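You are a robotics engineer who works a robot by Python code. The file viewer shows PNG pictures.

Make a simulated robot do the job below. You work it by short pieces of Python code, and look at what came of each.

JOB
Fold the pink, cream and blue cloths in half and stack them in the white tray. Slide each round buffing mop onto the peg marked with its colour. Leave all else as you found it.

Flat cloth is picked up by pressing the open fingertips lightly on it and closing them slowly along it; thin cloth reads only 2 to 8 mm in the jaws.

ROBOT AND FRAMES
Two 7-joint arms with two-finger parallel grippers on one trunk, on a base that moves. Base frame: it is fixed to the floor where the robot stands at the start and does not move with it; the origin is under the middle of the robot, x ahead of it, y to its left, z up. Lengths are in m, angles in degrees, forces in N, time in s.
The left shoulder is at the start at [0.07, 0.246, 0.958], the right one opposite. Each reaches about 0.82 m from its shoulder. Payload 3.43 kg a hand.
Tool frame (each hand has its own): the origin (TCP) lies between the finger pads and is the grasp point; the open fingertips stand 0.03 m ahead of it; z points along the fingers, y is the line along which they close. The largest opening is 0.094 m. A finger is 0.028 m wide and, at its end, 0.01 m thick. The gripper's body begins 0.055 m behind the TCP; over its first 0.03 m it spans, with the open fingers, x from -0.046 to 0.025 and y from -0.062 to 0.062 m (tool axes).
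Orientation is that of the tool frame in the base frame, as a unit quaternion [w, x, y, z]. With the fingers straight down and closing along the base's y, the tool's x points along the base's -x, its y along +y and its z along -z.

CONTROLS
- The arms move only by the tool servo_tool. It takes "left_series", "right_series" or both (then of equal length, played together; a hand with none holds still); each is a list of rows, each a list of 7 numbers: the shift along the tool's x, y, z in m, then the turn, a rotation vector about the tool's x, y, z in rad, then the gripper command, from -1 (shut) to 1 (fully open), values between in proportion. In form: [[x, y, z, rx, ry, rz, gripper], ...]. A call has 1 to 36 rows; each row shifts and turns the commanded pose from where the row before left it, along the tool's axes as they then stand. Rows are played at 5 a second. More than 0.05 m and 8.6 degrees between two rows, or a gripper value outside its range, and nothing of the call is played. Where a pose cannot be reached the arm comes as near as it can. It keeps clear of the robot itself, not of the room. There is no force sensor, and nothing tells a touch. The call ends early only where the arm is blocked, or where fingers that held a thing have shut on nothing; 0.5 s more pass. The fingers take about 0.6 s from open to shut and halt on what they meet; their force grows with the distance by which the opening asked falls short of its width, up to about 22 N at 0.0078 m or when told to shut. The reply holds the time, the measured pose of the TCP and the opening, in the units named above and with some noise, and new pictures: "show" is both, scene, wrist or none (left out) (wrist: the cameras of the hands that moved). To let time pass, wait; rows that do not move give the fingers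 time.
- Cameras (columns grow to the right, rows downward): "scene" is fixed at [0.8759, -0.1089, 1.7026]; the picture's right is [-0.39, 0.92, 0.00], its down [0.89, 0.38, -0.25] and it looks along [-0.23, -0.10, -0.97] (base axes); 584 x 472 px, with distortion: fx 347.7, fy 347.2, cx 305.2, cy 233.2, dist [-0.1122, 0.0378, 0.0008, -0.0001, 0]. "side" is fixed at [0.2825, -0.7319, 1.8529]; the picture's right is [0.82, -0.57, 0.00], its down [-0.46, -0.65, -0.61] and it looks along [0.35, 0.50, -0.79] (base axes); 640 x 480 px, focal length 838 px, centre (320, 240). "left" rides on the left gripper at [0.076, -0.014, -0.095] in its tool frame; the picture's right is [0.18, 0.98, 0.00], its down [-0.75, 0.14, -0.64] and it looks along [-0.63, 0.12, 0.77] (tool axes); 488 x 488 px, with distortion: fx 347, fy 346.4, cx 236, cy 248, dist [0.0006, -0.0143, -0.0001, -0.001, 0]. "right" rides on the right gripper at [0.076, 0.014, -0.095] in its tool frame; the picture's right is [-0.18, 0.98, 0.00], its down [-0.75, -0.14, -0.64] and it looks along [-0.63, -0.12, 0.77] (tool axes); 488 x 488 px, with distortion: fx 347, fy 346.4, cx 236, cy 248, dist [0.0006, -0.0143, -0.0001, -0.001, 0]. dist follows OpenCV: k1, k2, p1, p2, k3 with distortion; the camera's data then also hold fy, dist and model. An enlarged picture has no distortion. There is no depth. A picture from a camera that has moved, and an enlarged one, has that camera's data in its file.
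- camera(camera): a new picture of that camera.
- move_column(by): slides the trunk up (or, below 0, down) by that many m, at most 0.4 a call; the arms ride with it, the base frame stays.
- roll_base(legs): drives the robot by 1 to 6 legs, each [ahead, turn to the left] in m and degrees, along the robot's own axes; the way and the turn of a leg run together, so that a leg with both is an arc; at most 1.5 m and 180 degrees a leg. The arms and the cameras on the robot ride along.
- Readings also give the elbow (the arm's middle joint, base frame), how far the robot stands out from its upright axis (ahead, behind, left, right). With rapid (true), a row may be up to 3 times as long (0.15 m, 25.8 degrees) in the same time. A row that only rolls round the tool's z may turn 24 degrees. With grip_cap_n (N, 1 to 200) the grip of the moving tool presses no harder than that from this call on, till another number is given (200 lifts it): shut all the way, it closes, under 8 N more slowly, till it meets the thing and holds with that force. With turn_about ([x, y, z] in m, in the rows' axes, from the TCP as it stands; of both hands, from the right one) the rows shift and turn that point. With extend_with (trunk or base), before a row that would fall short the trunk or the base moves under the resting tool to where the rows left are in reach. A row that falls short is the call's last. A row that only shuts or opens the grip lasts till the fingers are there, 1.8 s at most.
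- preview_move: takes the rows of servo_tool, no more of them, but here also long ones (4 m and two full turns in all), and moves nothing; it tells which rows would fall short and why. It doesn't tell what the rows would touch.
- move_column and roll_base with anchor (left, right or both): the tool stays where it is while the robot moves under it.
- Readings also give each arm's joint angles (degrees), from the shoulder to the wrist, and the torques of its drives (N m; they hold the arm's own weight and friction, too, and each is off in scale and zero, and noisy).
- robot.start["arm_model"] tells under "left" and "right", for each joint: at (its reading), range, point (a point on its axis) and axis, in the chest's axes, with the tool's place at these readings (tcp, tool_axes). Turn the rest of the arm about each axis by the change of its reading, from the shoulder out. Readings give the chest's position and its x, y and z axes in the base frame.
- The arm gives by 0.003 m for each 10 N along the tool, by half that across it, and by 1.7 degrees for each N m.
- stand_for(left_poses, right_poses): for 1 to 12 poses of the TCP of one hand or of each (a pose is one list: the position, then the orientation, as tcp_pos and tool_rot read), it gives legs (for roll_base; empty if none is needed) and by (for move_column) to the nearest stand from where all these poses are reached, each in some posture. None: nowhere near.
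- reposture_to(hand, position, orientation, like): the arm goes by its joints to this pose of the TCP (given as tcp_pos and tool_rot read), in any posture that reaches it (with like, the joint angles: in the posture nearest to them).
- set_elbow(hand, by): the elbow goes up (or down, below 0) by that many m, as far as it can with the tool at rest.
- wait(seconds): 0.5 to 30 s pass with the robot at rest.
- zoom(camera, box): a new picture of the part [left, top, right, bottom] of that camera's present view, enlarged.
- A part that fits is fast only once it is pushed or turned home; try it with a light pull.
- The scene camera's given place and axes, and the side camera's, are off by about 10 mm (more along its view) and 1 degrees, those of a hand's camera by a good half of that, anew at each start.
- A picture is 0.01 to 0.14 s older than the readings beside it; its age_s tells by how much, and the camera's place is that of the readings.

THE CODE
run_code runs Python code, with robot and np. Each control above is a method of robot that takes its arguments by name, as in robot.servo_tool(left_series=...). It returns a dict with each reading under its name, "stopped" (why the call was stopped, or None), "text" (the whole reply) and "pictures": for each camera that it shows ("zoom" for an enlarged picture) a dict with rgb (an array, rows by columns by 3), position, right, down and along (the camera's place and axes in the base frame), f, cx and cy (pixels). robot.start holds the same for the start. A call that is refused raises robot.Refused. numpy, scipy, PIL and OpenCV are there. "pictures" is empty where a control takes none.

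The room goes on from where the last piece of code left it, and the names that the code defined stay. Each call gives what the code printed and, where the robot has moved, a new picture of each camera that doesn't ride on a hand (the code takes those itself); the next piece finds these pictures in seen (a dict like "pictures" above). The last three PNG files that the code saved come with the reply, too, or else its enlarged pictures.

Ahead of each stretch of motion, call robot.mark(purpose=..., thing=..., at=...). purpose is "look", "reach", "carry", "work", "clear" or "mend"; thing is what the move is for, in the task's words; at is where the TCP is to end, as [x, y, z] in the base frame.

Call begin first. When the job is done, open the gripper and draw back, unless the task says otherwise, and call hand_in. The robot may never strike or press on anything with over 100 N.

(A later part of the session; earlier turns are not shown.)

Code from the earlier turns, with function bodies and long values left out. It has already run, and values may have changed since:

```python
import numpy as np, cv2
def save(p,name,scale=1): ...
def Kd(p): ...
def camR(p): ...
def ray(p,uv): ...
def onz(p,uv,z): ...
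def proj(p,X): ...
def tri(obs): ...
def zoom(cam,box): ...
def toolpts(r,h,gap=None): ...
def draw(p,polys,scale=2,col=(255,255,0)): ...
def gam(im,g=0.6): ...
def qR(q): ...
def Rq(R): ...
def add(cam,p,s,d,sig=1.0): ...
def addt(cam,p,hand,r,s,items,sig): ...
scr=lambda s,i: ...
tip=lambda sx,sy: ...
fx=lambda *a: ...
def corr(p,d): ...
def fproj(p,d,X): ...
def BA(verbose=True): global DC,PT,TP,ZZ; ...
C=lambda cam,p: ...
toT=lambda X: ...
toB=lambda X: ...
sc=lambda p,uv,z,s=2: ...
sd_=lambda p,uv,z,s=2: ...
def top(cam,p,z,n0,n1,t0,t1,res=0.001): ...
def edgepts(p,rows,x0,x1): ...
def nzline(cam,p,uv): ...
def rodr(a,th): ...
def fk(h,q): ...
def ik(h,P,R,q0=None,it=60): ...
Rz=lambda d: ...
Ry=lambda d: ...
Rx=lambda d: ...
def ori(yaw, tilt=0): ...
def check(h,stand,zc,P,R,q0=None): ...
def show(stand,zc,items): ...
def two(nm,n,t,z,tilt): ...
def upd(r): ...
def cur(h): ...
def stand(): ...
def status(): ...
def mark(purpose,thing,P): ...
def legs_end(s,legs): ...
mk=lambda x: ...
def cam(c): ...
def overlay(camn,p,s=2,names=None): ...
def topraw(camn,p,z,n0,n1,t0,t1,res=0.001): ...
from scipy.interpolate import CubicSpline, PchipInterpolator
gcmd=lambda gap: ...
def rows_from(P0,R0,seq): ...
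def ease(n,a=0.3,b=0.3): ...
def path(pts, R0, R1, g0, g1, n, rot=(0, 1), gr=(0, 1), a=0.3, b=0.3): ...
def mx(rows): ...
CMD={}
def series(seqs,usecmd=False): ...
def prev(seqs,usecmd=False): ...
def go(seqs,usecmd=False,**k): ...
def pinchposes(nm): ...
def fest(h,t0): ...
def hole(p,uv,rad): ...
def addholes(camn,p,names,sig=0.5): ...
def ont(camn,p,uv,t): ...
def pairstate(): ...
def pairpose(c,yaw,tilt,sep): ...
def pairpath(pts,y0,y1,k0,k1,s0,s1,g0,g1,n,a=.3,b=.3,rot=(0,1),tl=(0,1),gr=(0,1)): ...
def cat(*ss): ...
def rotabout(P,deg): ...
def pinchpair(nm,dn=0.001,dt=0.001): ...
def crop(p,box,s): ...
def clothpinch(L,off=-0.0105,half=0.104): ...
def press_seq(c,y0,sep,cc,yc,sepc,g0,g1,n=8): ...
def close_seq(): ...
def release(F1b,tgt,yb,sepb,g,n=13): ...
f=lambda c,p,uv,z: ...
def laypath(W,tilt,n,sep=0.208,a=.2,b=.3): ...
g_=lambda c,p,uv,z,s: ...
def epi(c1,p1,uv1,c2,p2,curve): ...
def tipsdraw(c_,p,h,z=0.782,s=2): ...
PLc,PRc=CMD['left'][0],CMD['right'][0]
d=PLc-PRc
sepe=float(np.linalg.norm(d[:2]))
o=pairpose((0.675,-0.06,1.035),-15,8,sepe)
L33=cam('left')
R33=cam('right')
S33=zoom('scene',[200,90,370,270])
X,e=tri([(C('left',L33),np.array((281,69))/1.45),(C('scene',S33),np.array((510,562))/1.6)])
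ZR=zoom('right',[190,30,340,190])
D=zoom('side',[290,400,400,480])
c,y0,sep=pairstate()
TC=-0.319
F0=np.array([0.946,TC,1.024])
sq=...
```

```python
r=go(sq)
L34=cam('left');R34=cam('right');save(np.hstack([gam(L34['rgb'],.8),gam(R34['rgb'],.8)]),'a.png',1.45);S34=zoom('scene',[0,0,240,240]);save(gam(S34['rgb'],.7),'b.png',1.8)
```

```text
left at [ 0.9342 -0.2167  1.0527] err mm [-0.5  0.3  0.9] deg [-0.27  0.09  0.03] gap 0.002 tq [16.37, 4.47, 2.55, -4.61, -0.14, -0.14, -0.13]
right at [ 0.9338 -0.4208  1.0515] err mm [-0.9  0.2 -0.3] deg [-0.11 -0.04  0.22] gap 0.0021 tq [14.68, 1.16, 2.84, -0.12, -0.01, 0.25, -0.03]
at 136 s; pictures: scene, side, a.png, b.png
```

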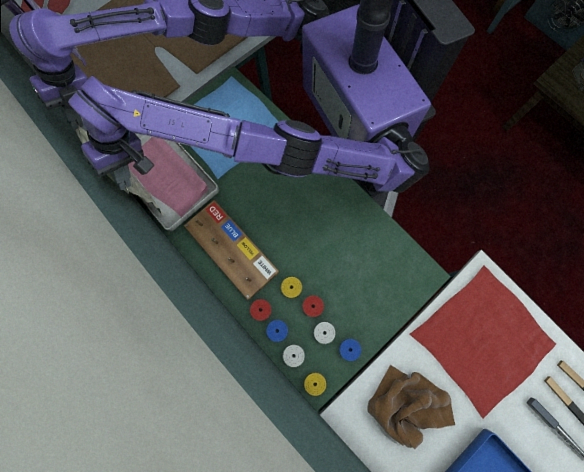

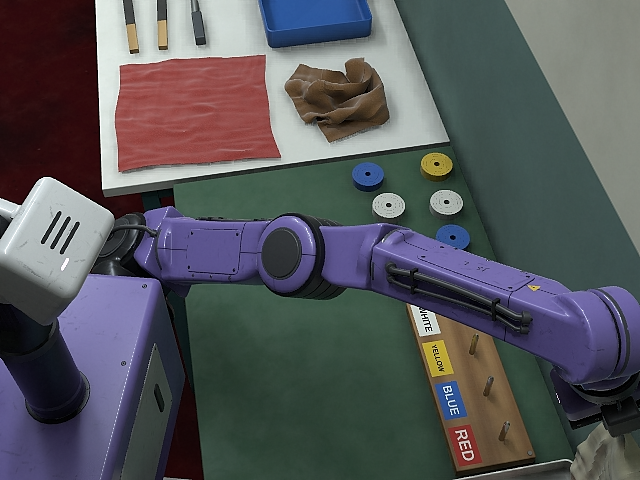

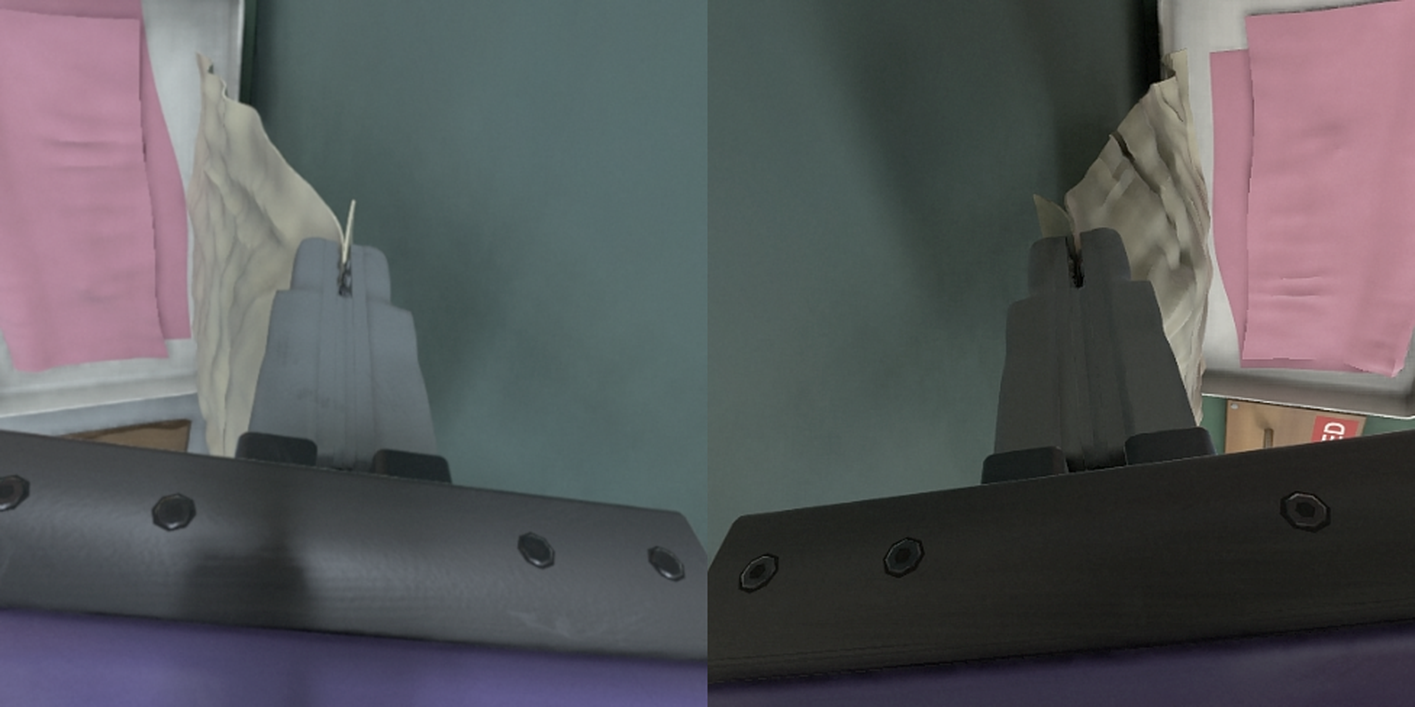

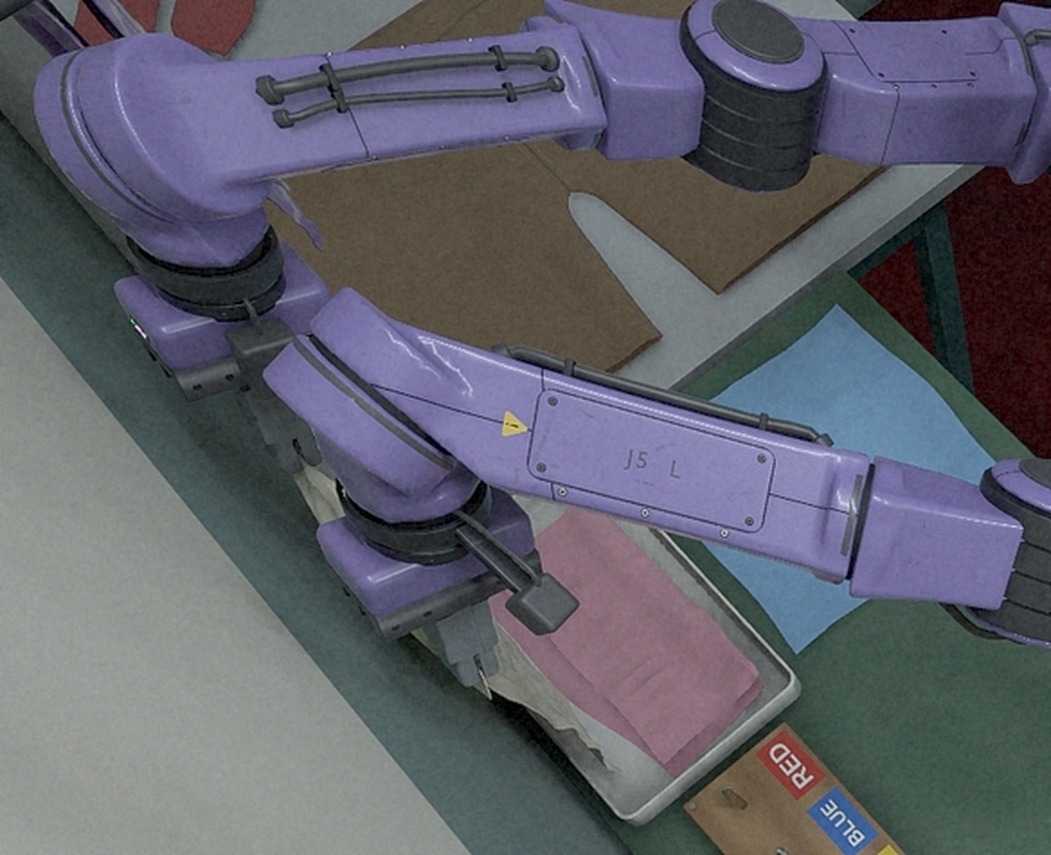

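```python
def laypath2(W,n,a=.2,b=.3,sep=None,yaw=0):
    W=np.array(W,float) # rows: n,z,tilt
    L=np.r_[0,np.cumsum(np.hypot(np.diff(W[:,0]),np.diff(W[:,1])))];L/=L[-1];I=PchipInterpolator(L,W)
    sq={'left':[],'right':[]}
    for s in ease(n,a,b):
        nn,z,k=I(min(s,1));o=pairpose((nn,TC,z),yaw,k,sep)
        for h in sq: sq[h].append((o[h][0],o[h][1],-1))
    return sq
sq=laypath2([(0.946,1.024,22),(0.922,1.006,20),(0.882,0.978,15),(0.838,0.935,8),(0.815,0.897,3)],14,sep=sepe)
r=go(sq,True)
L35=cam('left');R35=cam('right');save(np.hstack([gam(L35['rgb'],.8),gam(R35['rgb'],.8)]),'a.png',1.45);S35=zoom('scene',[95,105,235,245]);save(gam(S35['rgb'],.7),'b.png',1.6)
```

```text
left at [ 0.8129 -0.2167  0.9274] err mm [-0.6  0.3  0.4] deg [-0.02  0.01  0.01] gap 0.002 tq [14.41, 3.83, 8.56, -5.22, 0.07, -0.28, -0.14]
right at [ 0.8131 -0.4213  0.9267] err mm [-0.3 -0.3 -0.3] deg [-0.09 -0.08  0.36] gap 0.0021 tq [13.21, -0.2, 8.16, -1.86, -0.04, -0.02, -0.04]
at 139 s; pictures: scene, side, a.png, b.png
```

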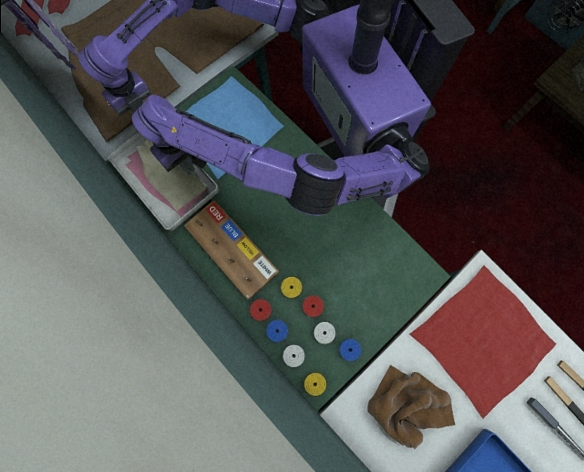

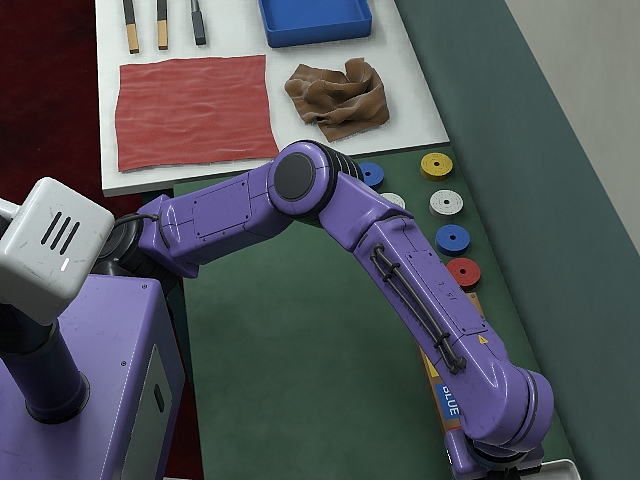

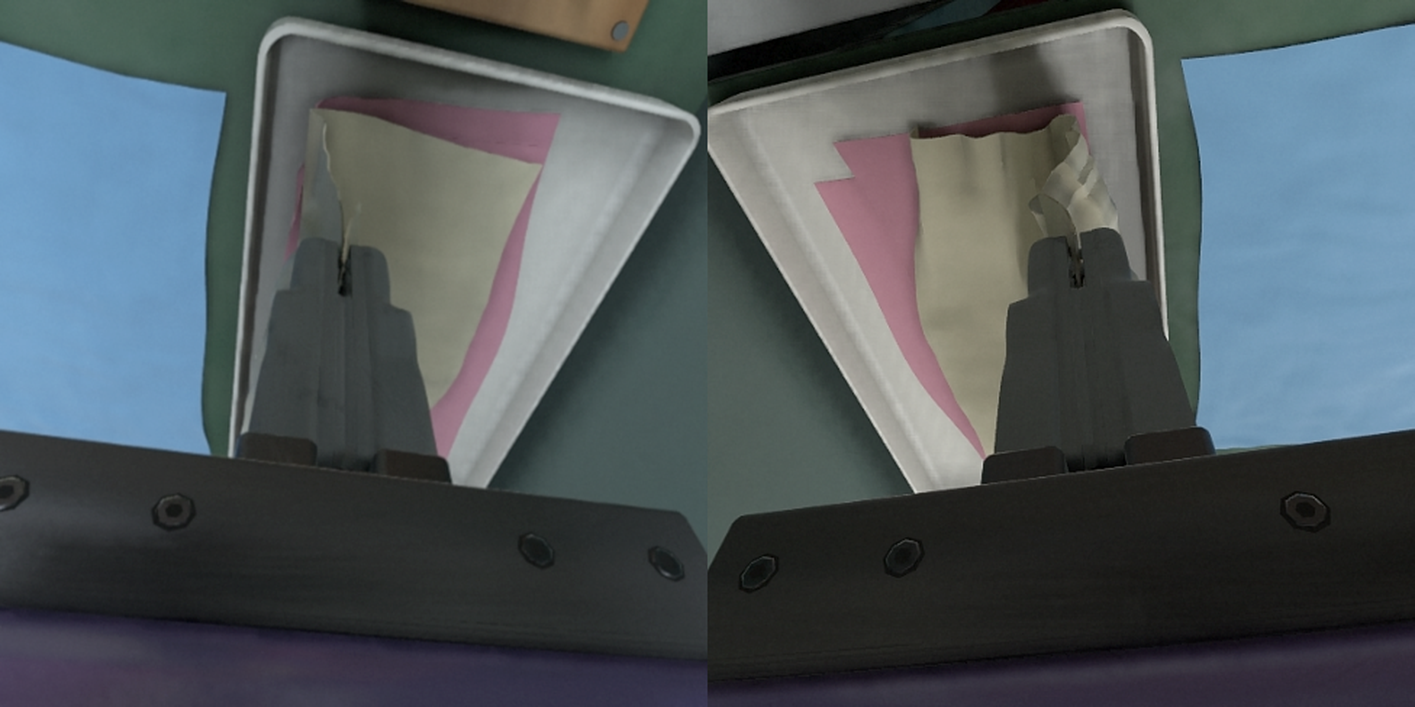

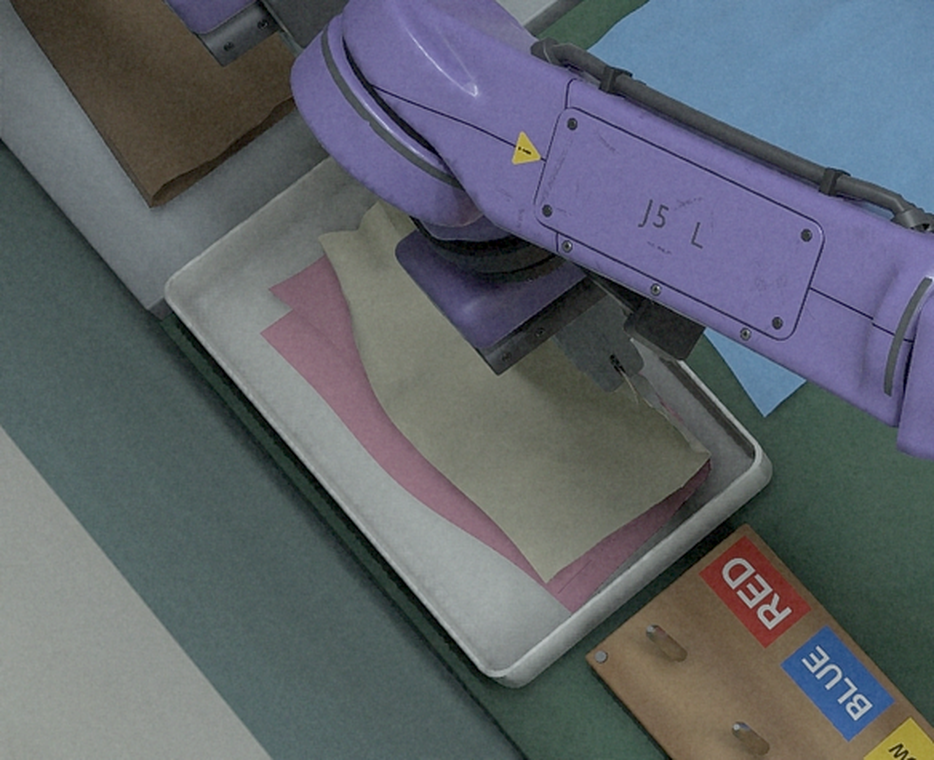

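```python
ZR=zoom('right',[110,50,310,190]);save(gam(ZR['rgb'],.6),'a.png',2.2);S36=zoom('scene',[125,130,175,190]);save(gam(S36['rgb'],.7),'b.png',1.8)
print('L corner',g_('left',L35,(542,165),0.789,1.45),'R corner',g_('right',R35,(910-707,127),0.789,1.45),g_('right',R35,(912-707,139),0.795,1.45))
save(gam(top('scene',S35,0.789,0.775,0.974,-0.48,-0.155,0.0003),.7),'c.png')
```

```text
L corner [ 0.9165 -0.2021  0.789 ] R corner [ 0.8879 -0.4443  0.789 ] [ 0.8867 -0.4408  0.795 ]
at 139 s; pictures: a.png, b.png, c.png
```

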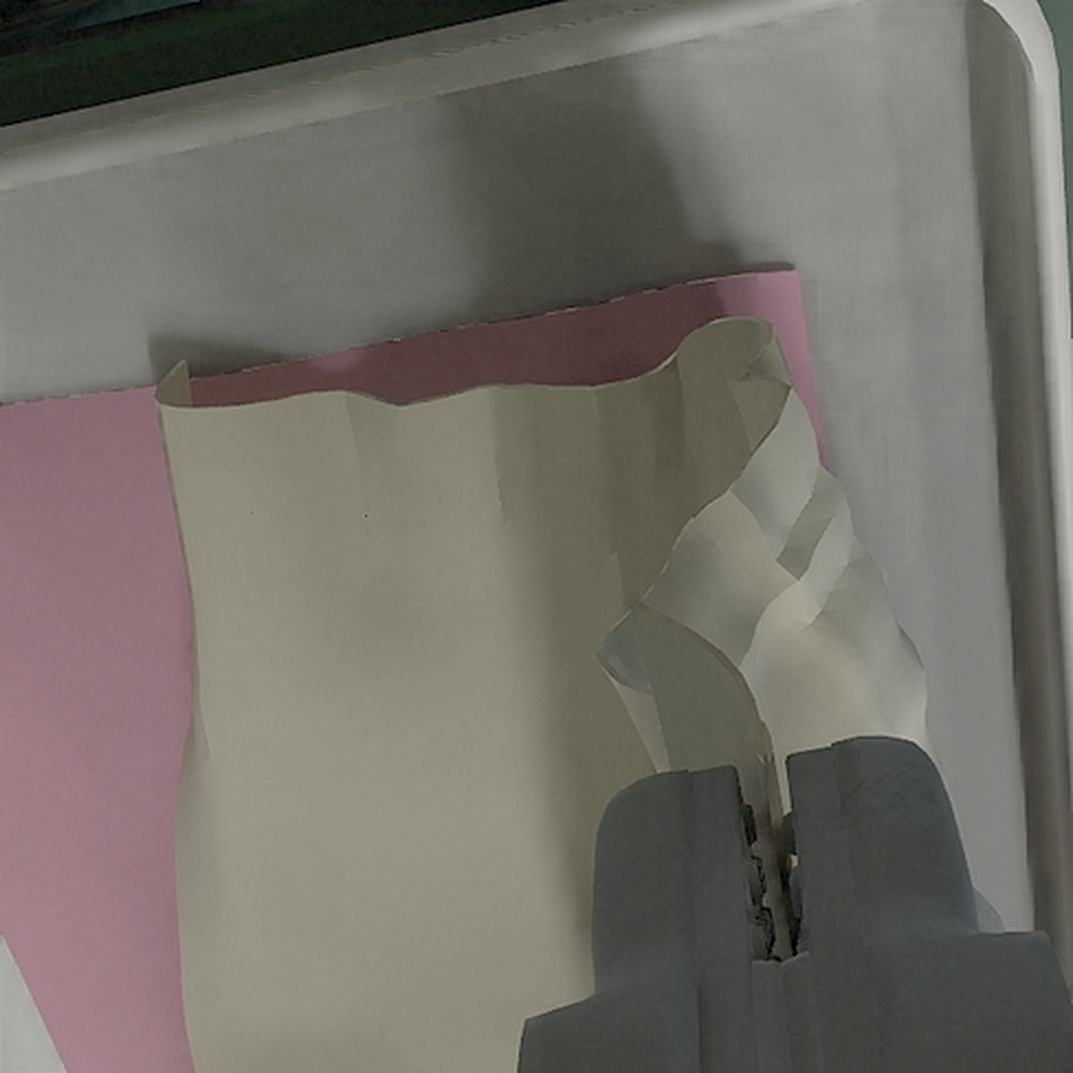

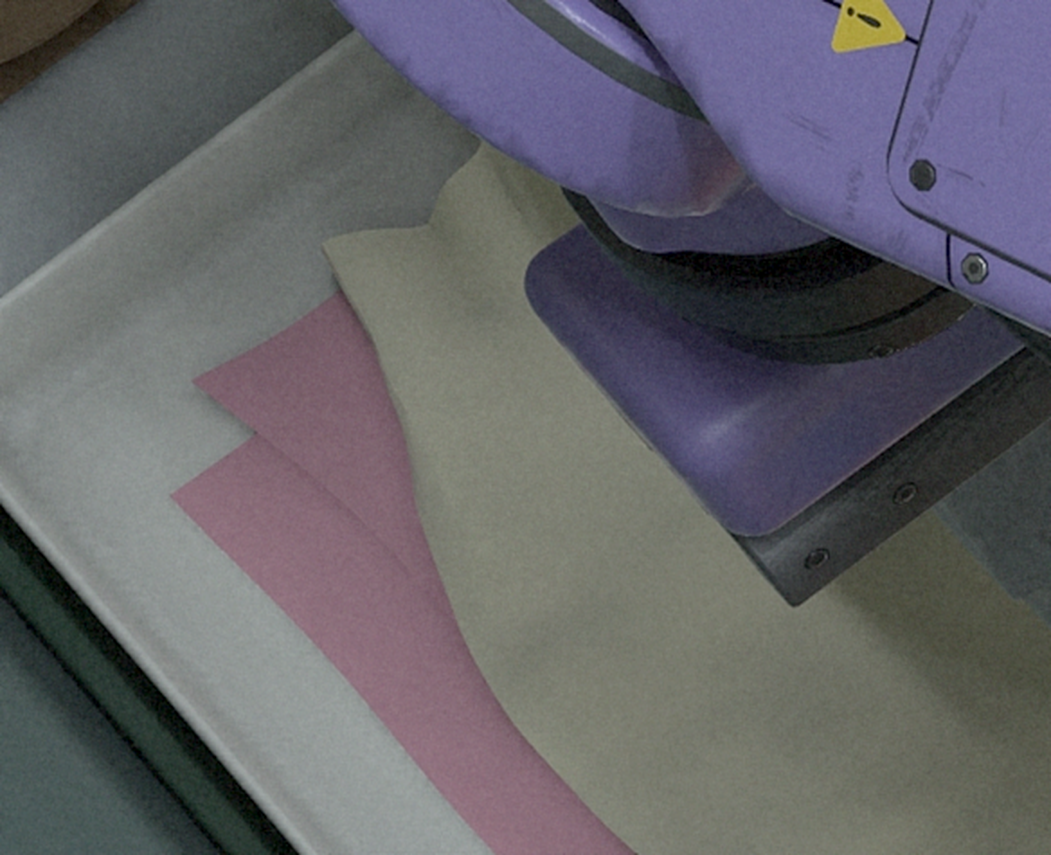

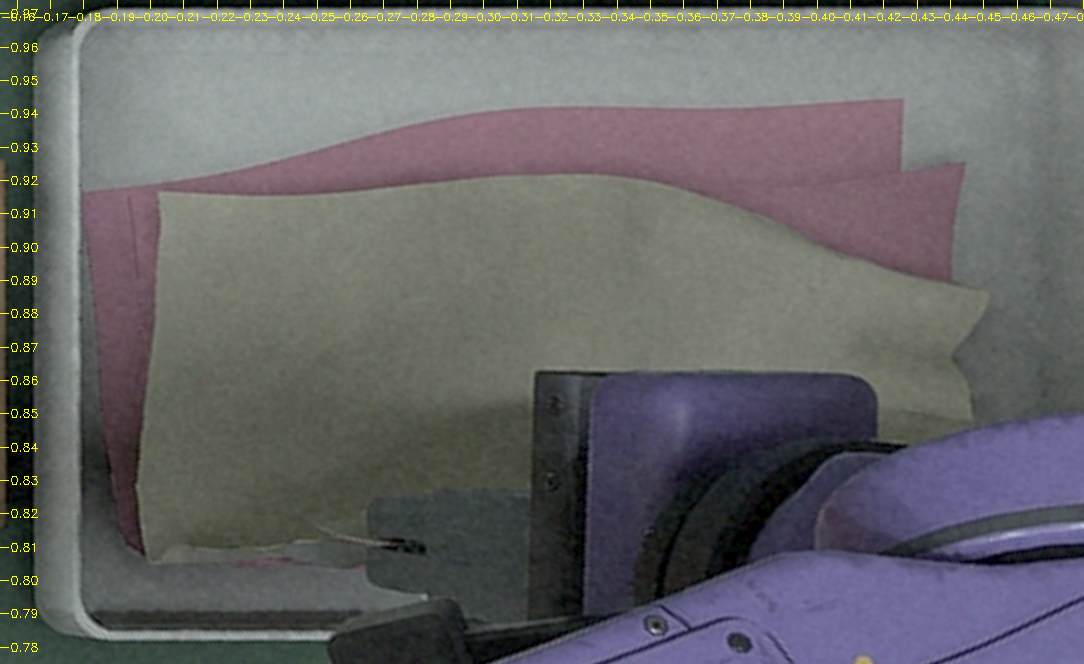

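```python
def laypath3(W,n,a=.2,b=.3,sep=0.204):
    W=np.array(W,float) # rows: n,z,tilt,dz(right),yaw
    L=np.r_[0,np.cumsum(np.hypot(np.diff(W[:,0]),np.diff(W[:,1])))];L/=L[-1];I=PchipInterpolator(L,W)
    sq={'left':[],'right':[]}
    for s in ease(n,a,b):
        nn,z,k,dz,yaw=I(min(s,1));o=pairpose((nn,TC,z),yaw,k,sep)
        for h in sq: sq[h].append((o[h][0]+(np.array([0,0.0004,dz]) if h=='right' else 0),o[h][1],-1))
    return sq
sq=laypath3([(0.815,0.897,3,0,0),(0.85,0.95,10,0,0),(0.905,1.01,21,-0.004,0),(0.94,1.028,28,-0.009,0),(0.958,1.022,32,-0.012,0)],14,a=.25,b=.5,sep=sepe)
prev(sq,True)
r=go(sq,True)
ZR=zoom('right',[200,10,380,200]);ZL=zoom('left',[80,10,260,200]);save(np.hstack([gam(ZL['rgb'],.7),gam(ZR['rgb'],.7)]),'a.png',1.45);S37=zoom('scene',[75,105,215,245]);save(gam(S37['rgb'],.7),'b.png',1.6)
```

```text
{'left_series': (np.float64(0.0225), np.float64(3.2), 14), 'right_series': (np.float64(0.0222), np.float64(3.2), 14)}
every row is in reach
left at [ 0.942  -0.2171  1.0472] err mm [-0.1 -0.1 -0.2] deg [ 0.14  0.04 -0.05] gap 0.002 tq [15.42, 4.85, 5.53, -5.24, -0.28, -0.23, -0.17]
right at [ 0.9421 -0.4205  1.035 ] err mm [-0.   0.  -0.4] deg [-0.02  0.1   0.17] gap 0.0021 tq [14.6, -0.18, 6.37, -1.07, -0.14, 0.33, -0.07]
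at 144 s; pictures: scene, side, a.png, b.png
```

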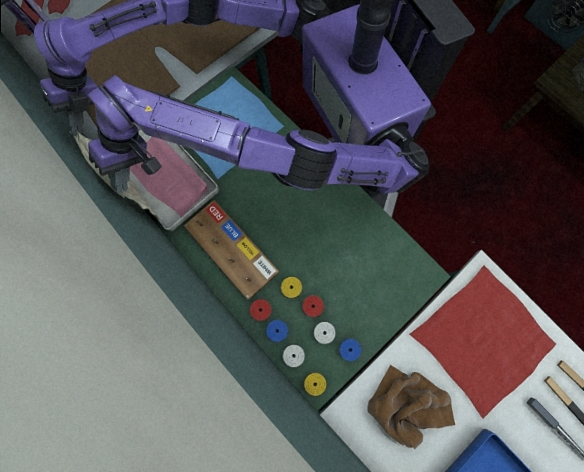

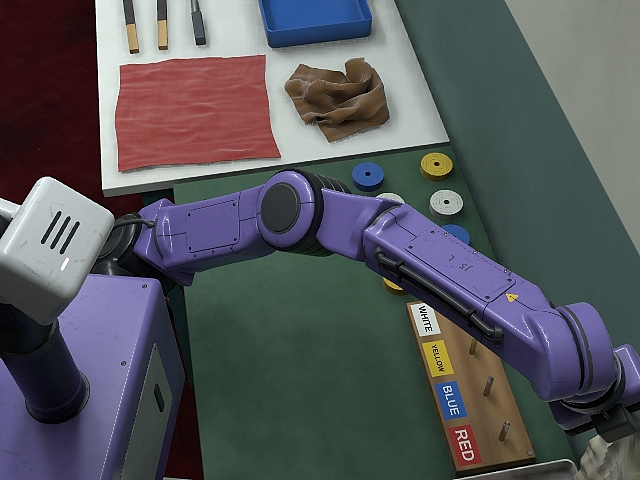

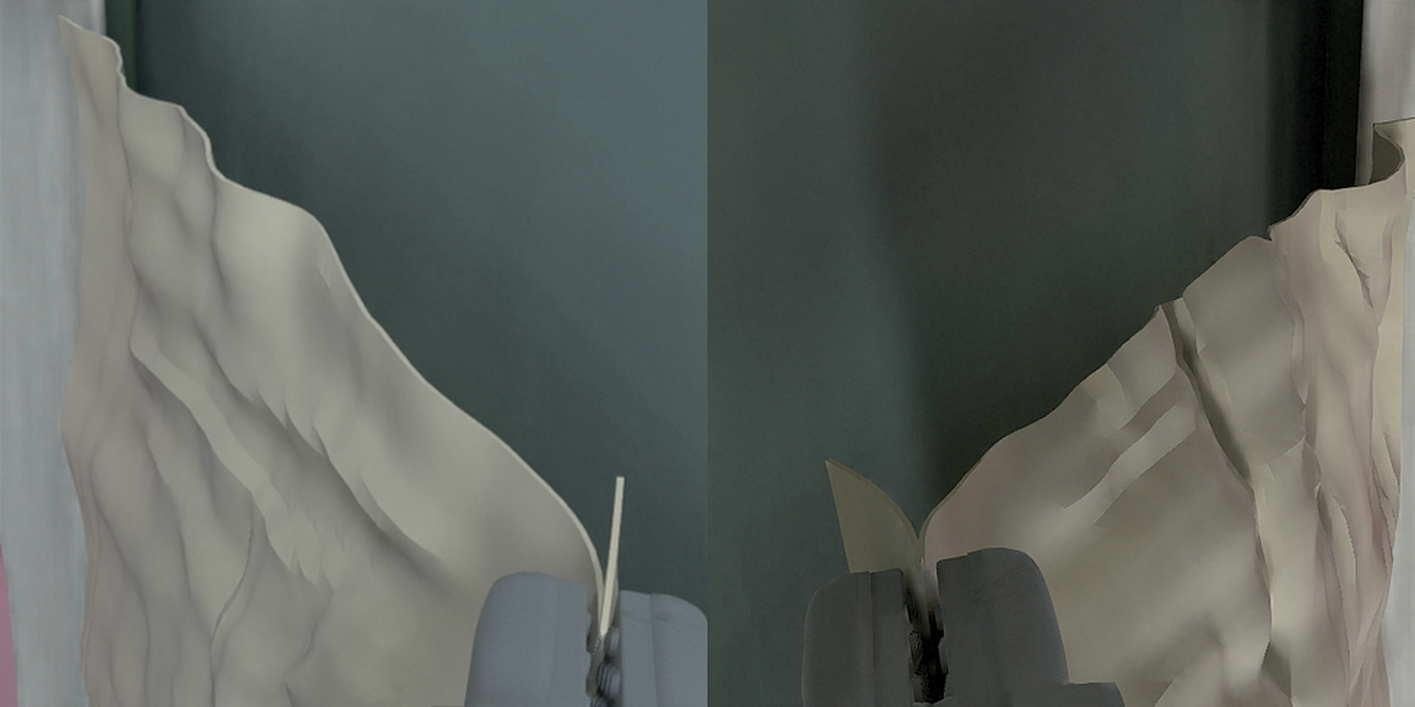

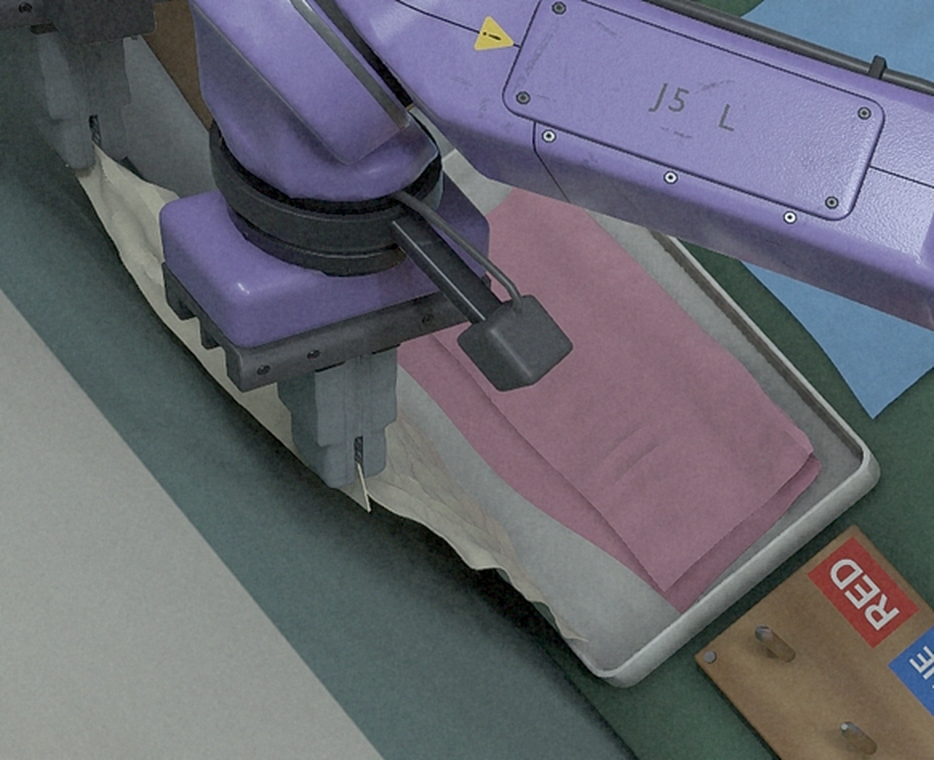

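```python
mark('mend','cream cloth',(0.82,-0.217,0.93))
sq=laypath3([(0.958,1.022,32,-0.012,0),(0.951,1.003,31,-0.013,0),(0.925,0.990,27,-0.014,0),(0.875,0.975,19,-0.014,0),(0.843,0.953,12,-0.012,0),(0.824,0.925,6,-0.010,0),(0.822,0.900,3,-0.008,0)],15,a=.2,b=.3,sep=sepe)
r=go(sq,True)
L38=cam('left');R38=cam('right');save(np.hstack([gam(L38['rgb'],.8),gam(R38['rgb'],.8)]),'a.png',1.45);S38=zoom('scene',[110,120,220,230]);save(gam(top('scene',S38,0.789,0.775,0.974,-0.48,-0.155,0.0003),.7),'b.png')
ZR=zoom('right',[70,50,310,200]);save(gam(ZR['rgb'],.6),'c.png',2)
```

```text
left at [ 0.8206 -0.2171  0.9306] err mm [ 0.2 -0.   0.6] deg [ 0.02 -0.15 -0.05] gap 0.002 tq [14.64, 4.25, 8.18, -5.15, 0.1, -0.14, -0.17]
right at [ 0.8197 -0.4198  0.922 ] err mm [-0.7  0.8  0. ] deg [ 0.06 -0.31 -0.14] gap 0.0021 tq [13.06, 0.39, 7.72, -1.61, -0.11, 0.07, -0.06]
at 147 s; pictures: scene, side, a.png, b.png, c.png
```

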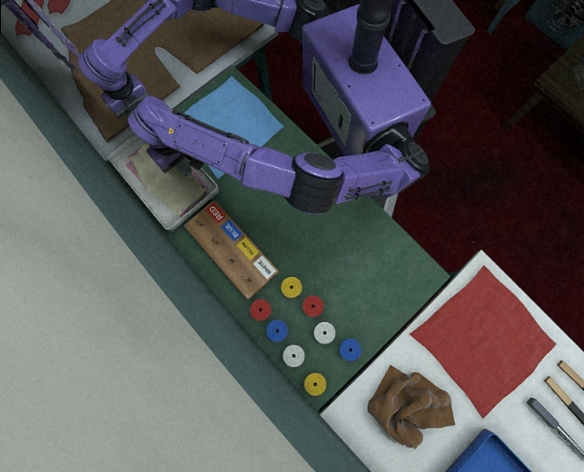

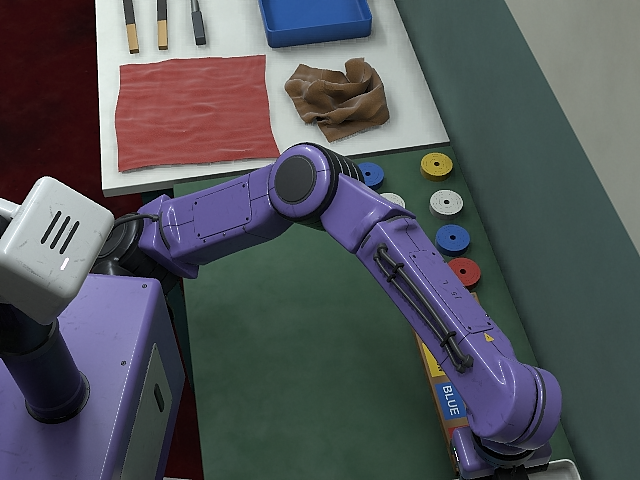

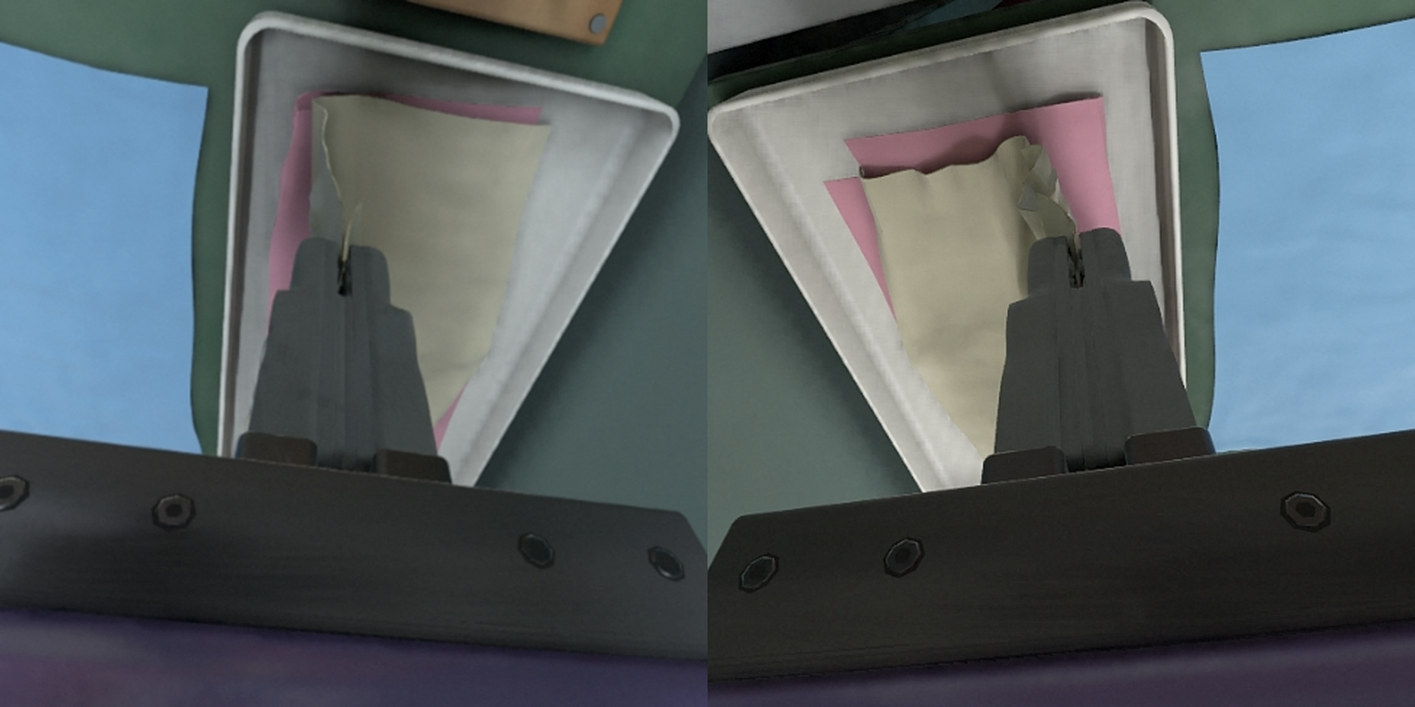

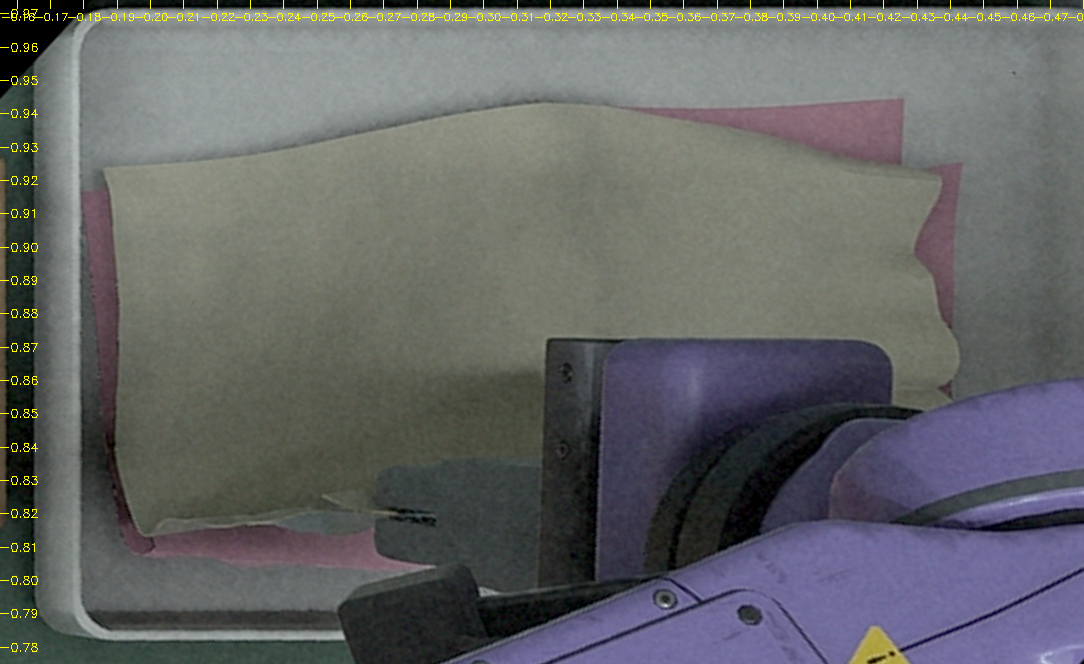

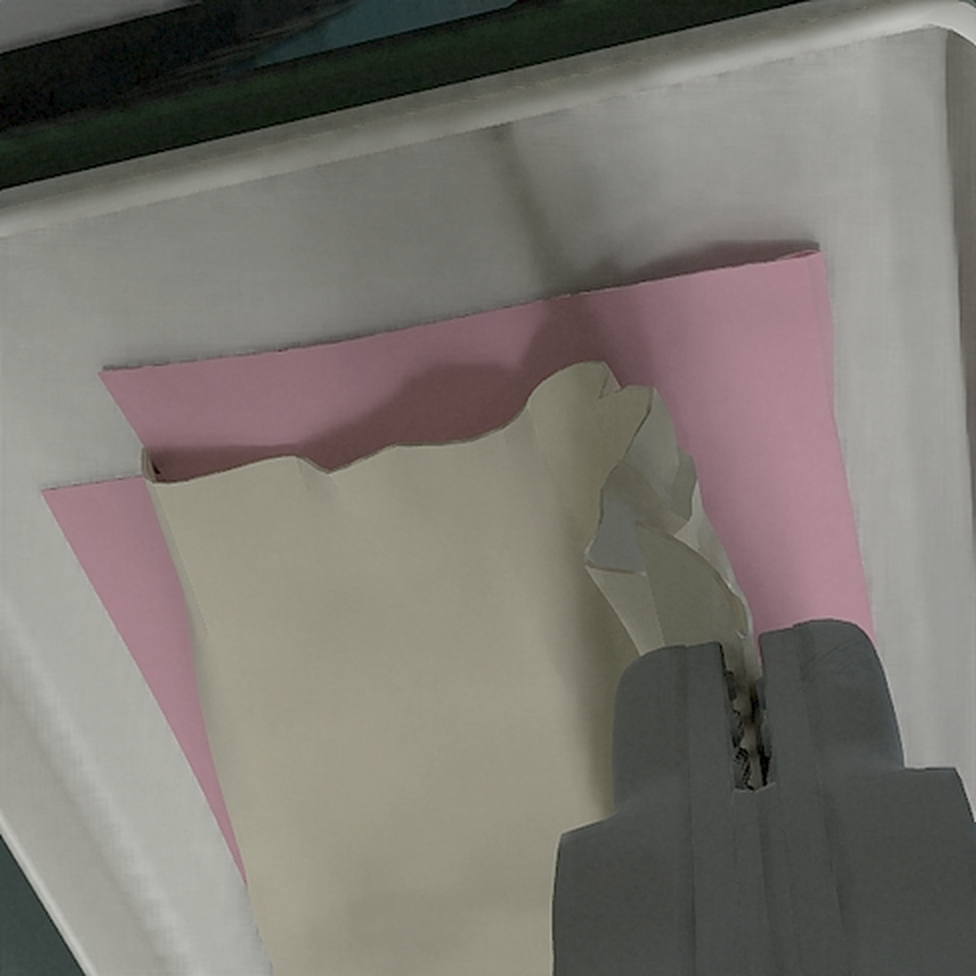

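```python
mark('work','cream cloth',(0.89,-0.214,0.832))
W=np.array([(0.822,0.900,3,-0.008,0),(0.848,0.876,7,-0.006,0),(0.878,0.849,12,-0.003,0),(0.899,0.820,16,0,0),(0.898,0.809,16,0,0),(0.892,0.802,16,0.001,0)])
sq=laypath3(W,13,a=.25,b=.45,sep=sepe)
for h in sq: sq[h]=[(P+np.array([0,0.006*min(1,(i+1)/8),0]),R,g) for i,(P,R,g) in enumerate(sq[h])]
r=go(sq,True)
ZR=zoom('right',[90,60,400,340]);ZL=zoom('left',[90,60,400,340]);save(np.hstack([gam(ZL['rgb'],.7),gam(ZR['rgb'],.7)]),'a.png',1.45);S39=zoom('scene',[110,120,220,230]);save(gam(S39['rgb'],.7),'b.png',1.6)
```

```text
left at [ 0.8833 -0.2113  0.8313] err mm [-0.4 -0.3  0.5] deg [-0.   -0.14  0.03] gap 0.002 tq [16.59, 3.52, 8.39, -4.57, -0.1, -0.22, -0.06]
right at [ 0.8836 -0.4145  0.8323] err mm [-0.1  0.1  0.5] deg [ 0.27  0.26 -0.16] gap 0.0021 tq [14.22, 0.38, 8.34, -0.27, 0.0, 0.0, -0.02]
at 150 s; pictures: scene, side, a.png, b.png
```

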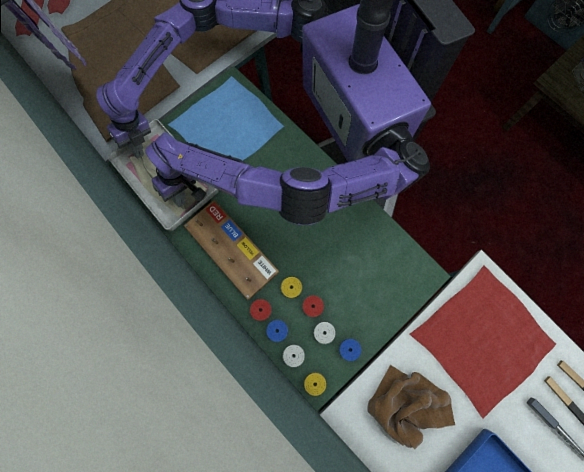

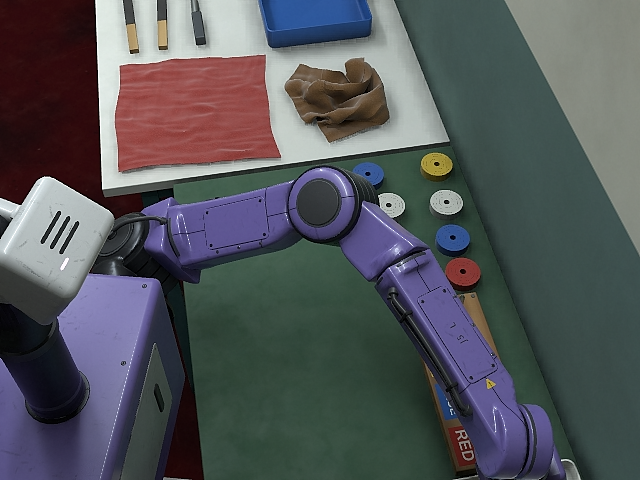

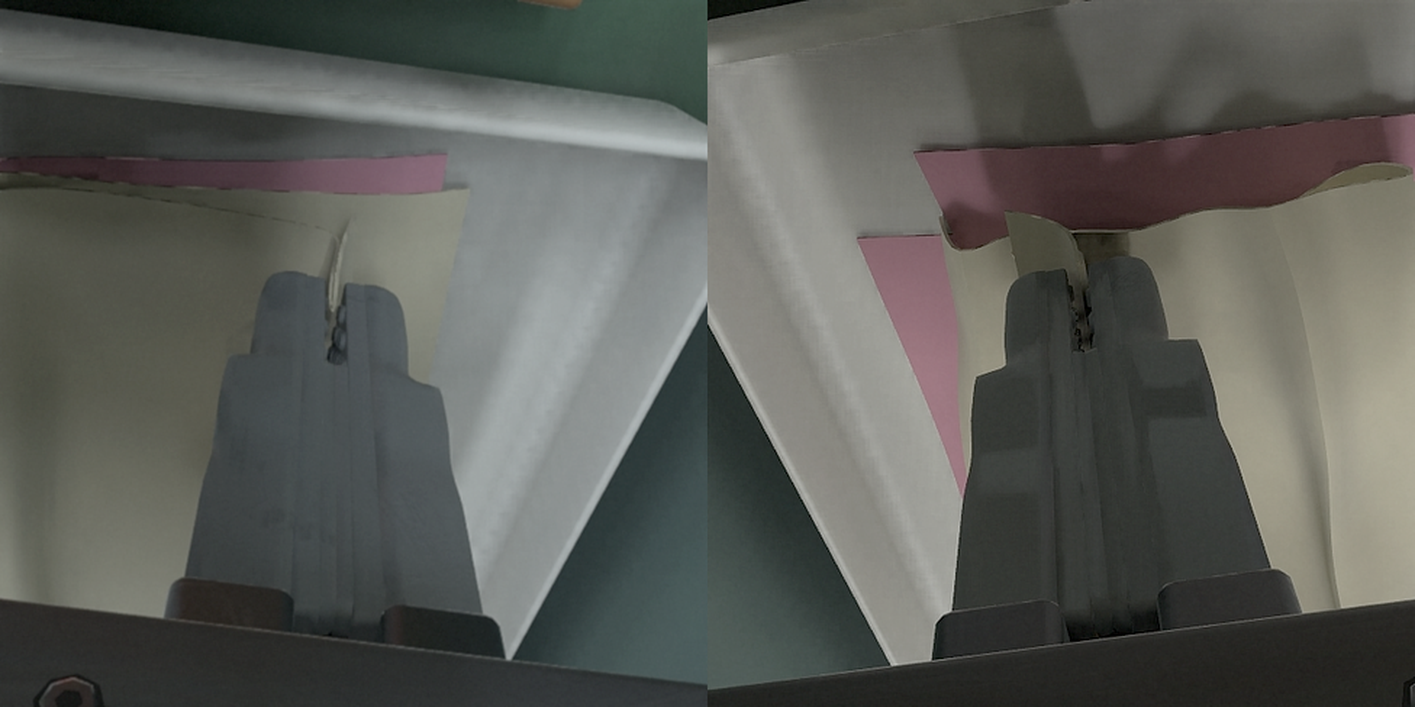

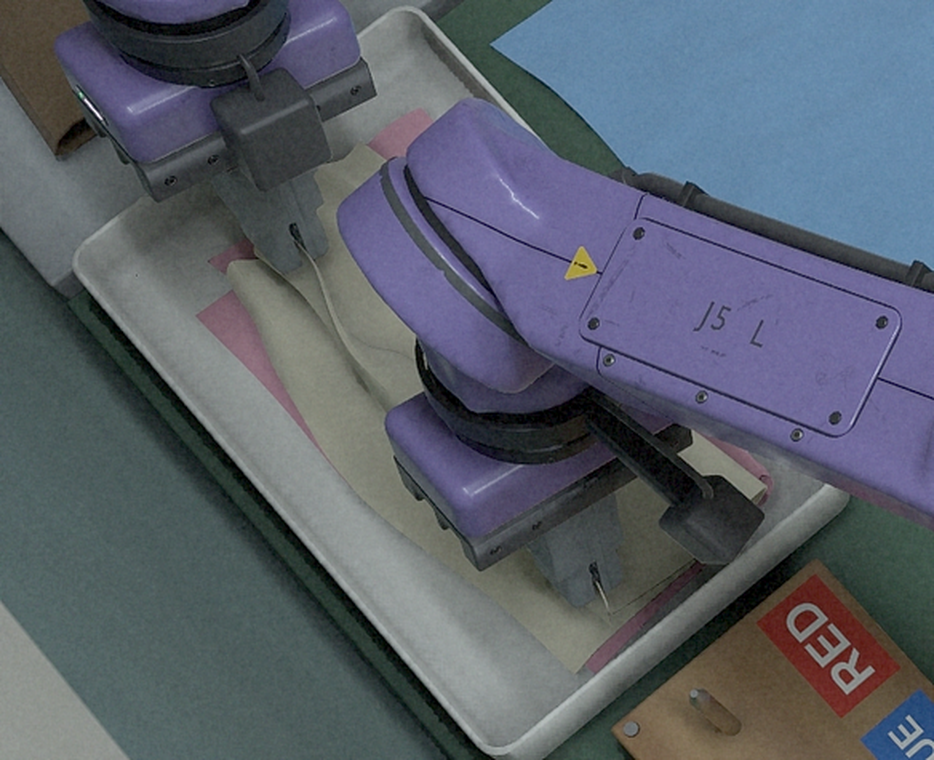

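```python
TC=-0.313
sq=laypath3([(0.892,0.802,16,0.001,0),(0.903,0.808,22,0.001,0),(0.906,0.802,20,0.001,0),(0.901,0.794,8,0,0),(0.899,0.7895,2,-0.0005,0)],9,a=.25,b=.5,sep=sepe)
prev(sq,True)
r=go(sq,True)
ZR=zoom('right',[90,60,400,340]);ZL=zoom('left',[90,60,400,340]);save(np.hstack([gam(ZL['rgb'],.7),gam(ZR['rgb'],.7)]),'a.png',1.45)
```

```text
{'left_series': (np.float64(0.0052), np.float64(6.9), 9), 'right_series': (np.float64(0.0052), np.float64(6.9), 9)}
every row is in reach
left at [ 0.8974 -0.2111  0.8207] err mm [-0.6 -0.   1.2] deg [-0.22 -0.04  0.11] gap 0.002 tq [16.57, 2.56, 7.15, -3.67, 0.15, -0.22, -0.11]
right at [ 0.8973 -0.4139  0.8191] err mm [-0.6  0.7  0.1] deg [ 0.01 -0.32 -0.15] gap 0.002 tq [15.12, -0.09, 6.77, -1.01, 0.04, -0.05, -0.02]
at 152 s; pictures: scene, side, a.png
```

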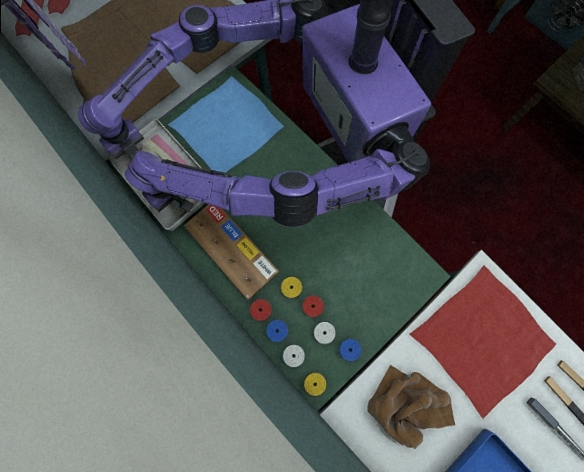

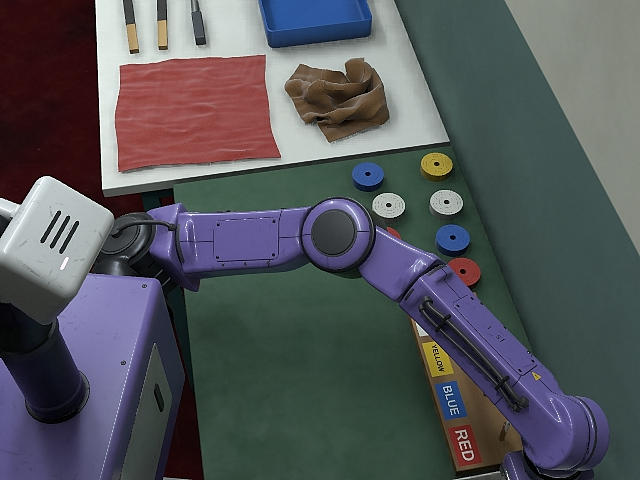

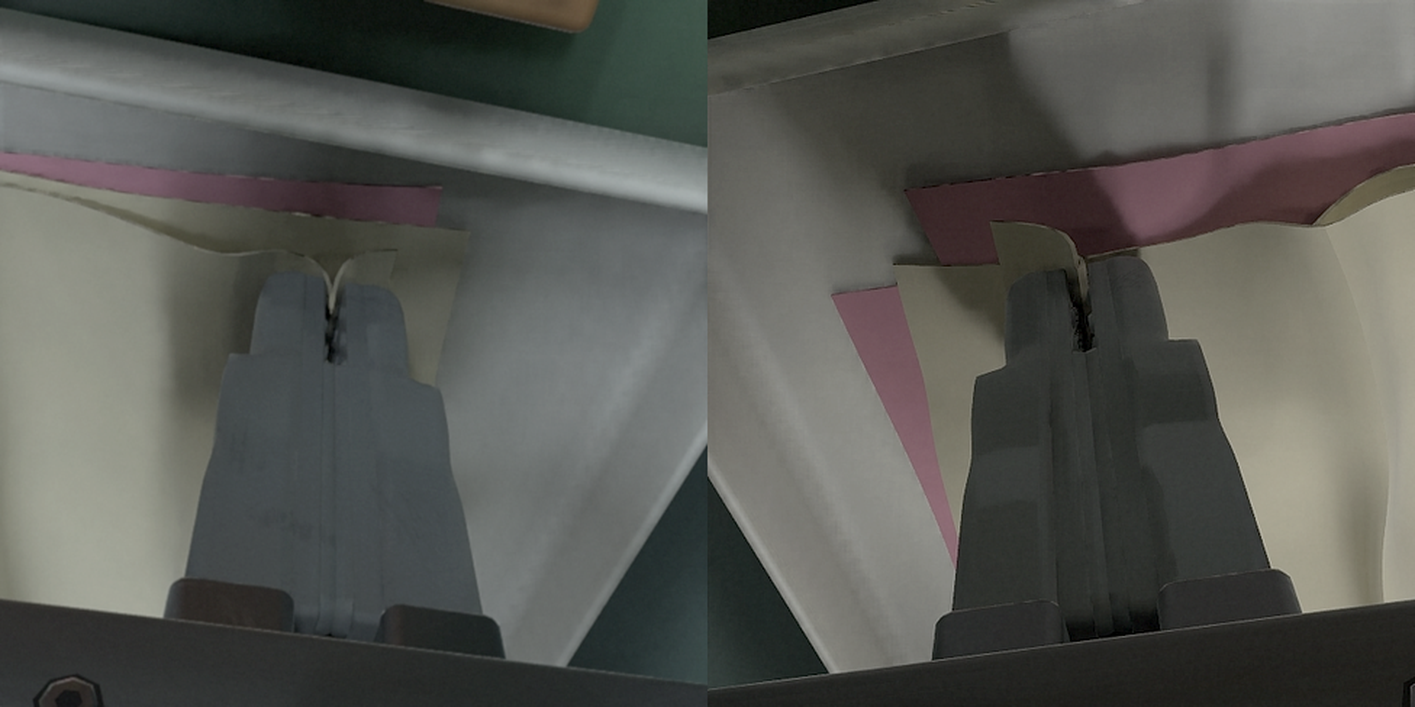

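```python
sq={}
for h,dz in(('left',0.0),('right',-0.0012)):
    P0,R0=CMD[h]
    sq[h]=[(P0+np.array([0.0,0,dz]),R0,-1)]+[(P0+np.array([(g-0.003)/2,0,dz]),R0,gcmd(g)) for g in(0.013,0.018,0.023,0.028)]
r=go(sq,True)
ZR=zoom('right',[60,60,400,340]);ZL=zoom('left',[90,60,430,340]);save(np.hstack([gam(ZL['rgb'],.7),gam(ZR['rgb'],.7)]),'a.png',1.45)
```

```text
left at [ 0.9098 -0.211   0.8198] err mm [-0.7  0.   0.3] deg [-0.22 -0.04  0.11] gap 0.0279 tq [17.44, 2.76, 7.22, -4.26, 0.03, -0.17, -0.17]
right at [ 0.9095 -0.4141  0.8183] err mm [-0.9  0.4  0.5] deg [ 0.13 -0.13 -0.05] gap 0.0284 tq [15.72, 0.15, 5.89, -1.19, -0.04, 0.06, -0.11]
at 154 s; pictures: scene, side, a.png
```

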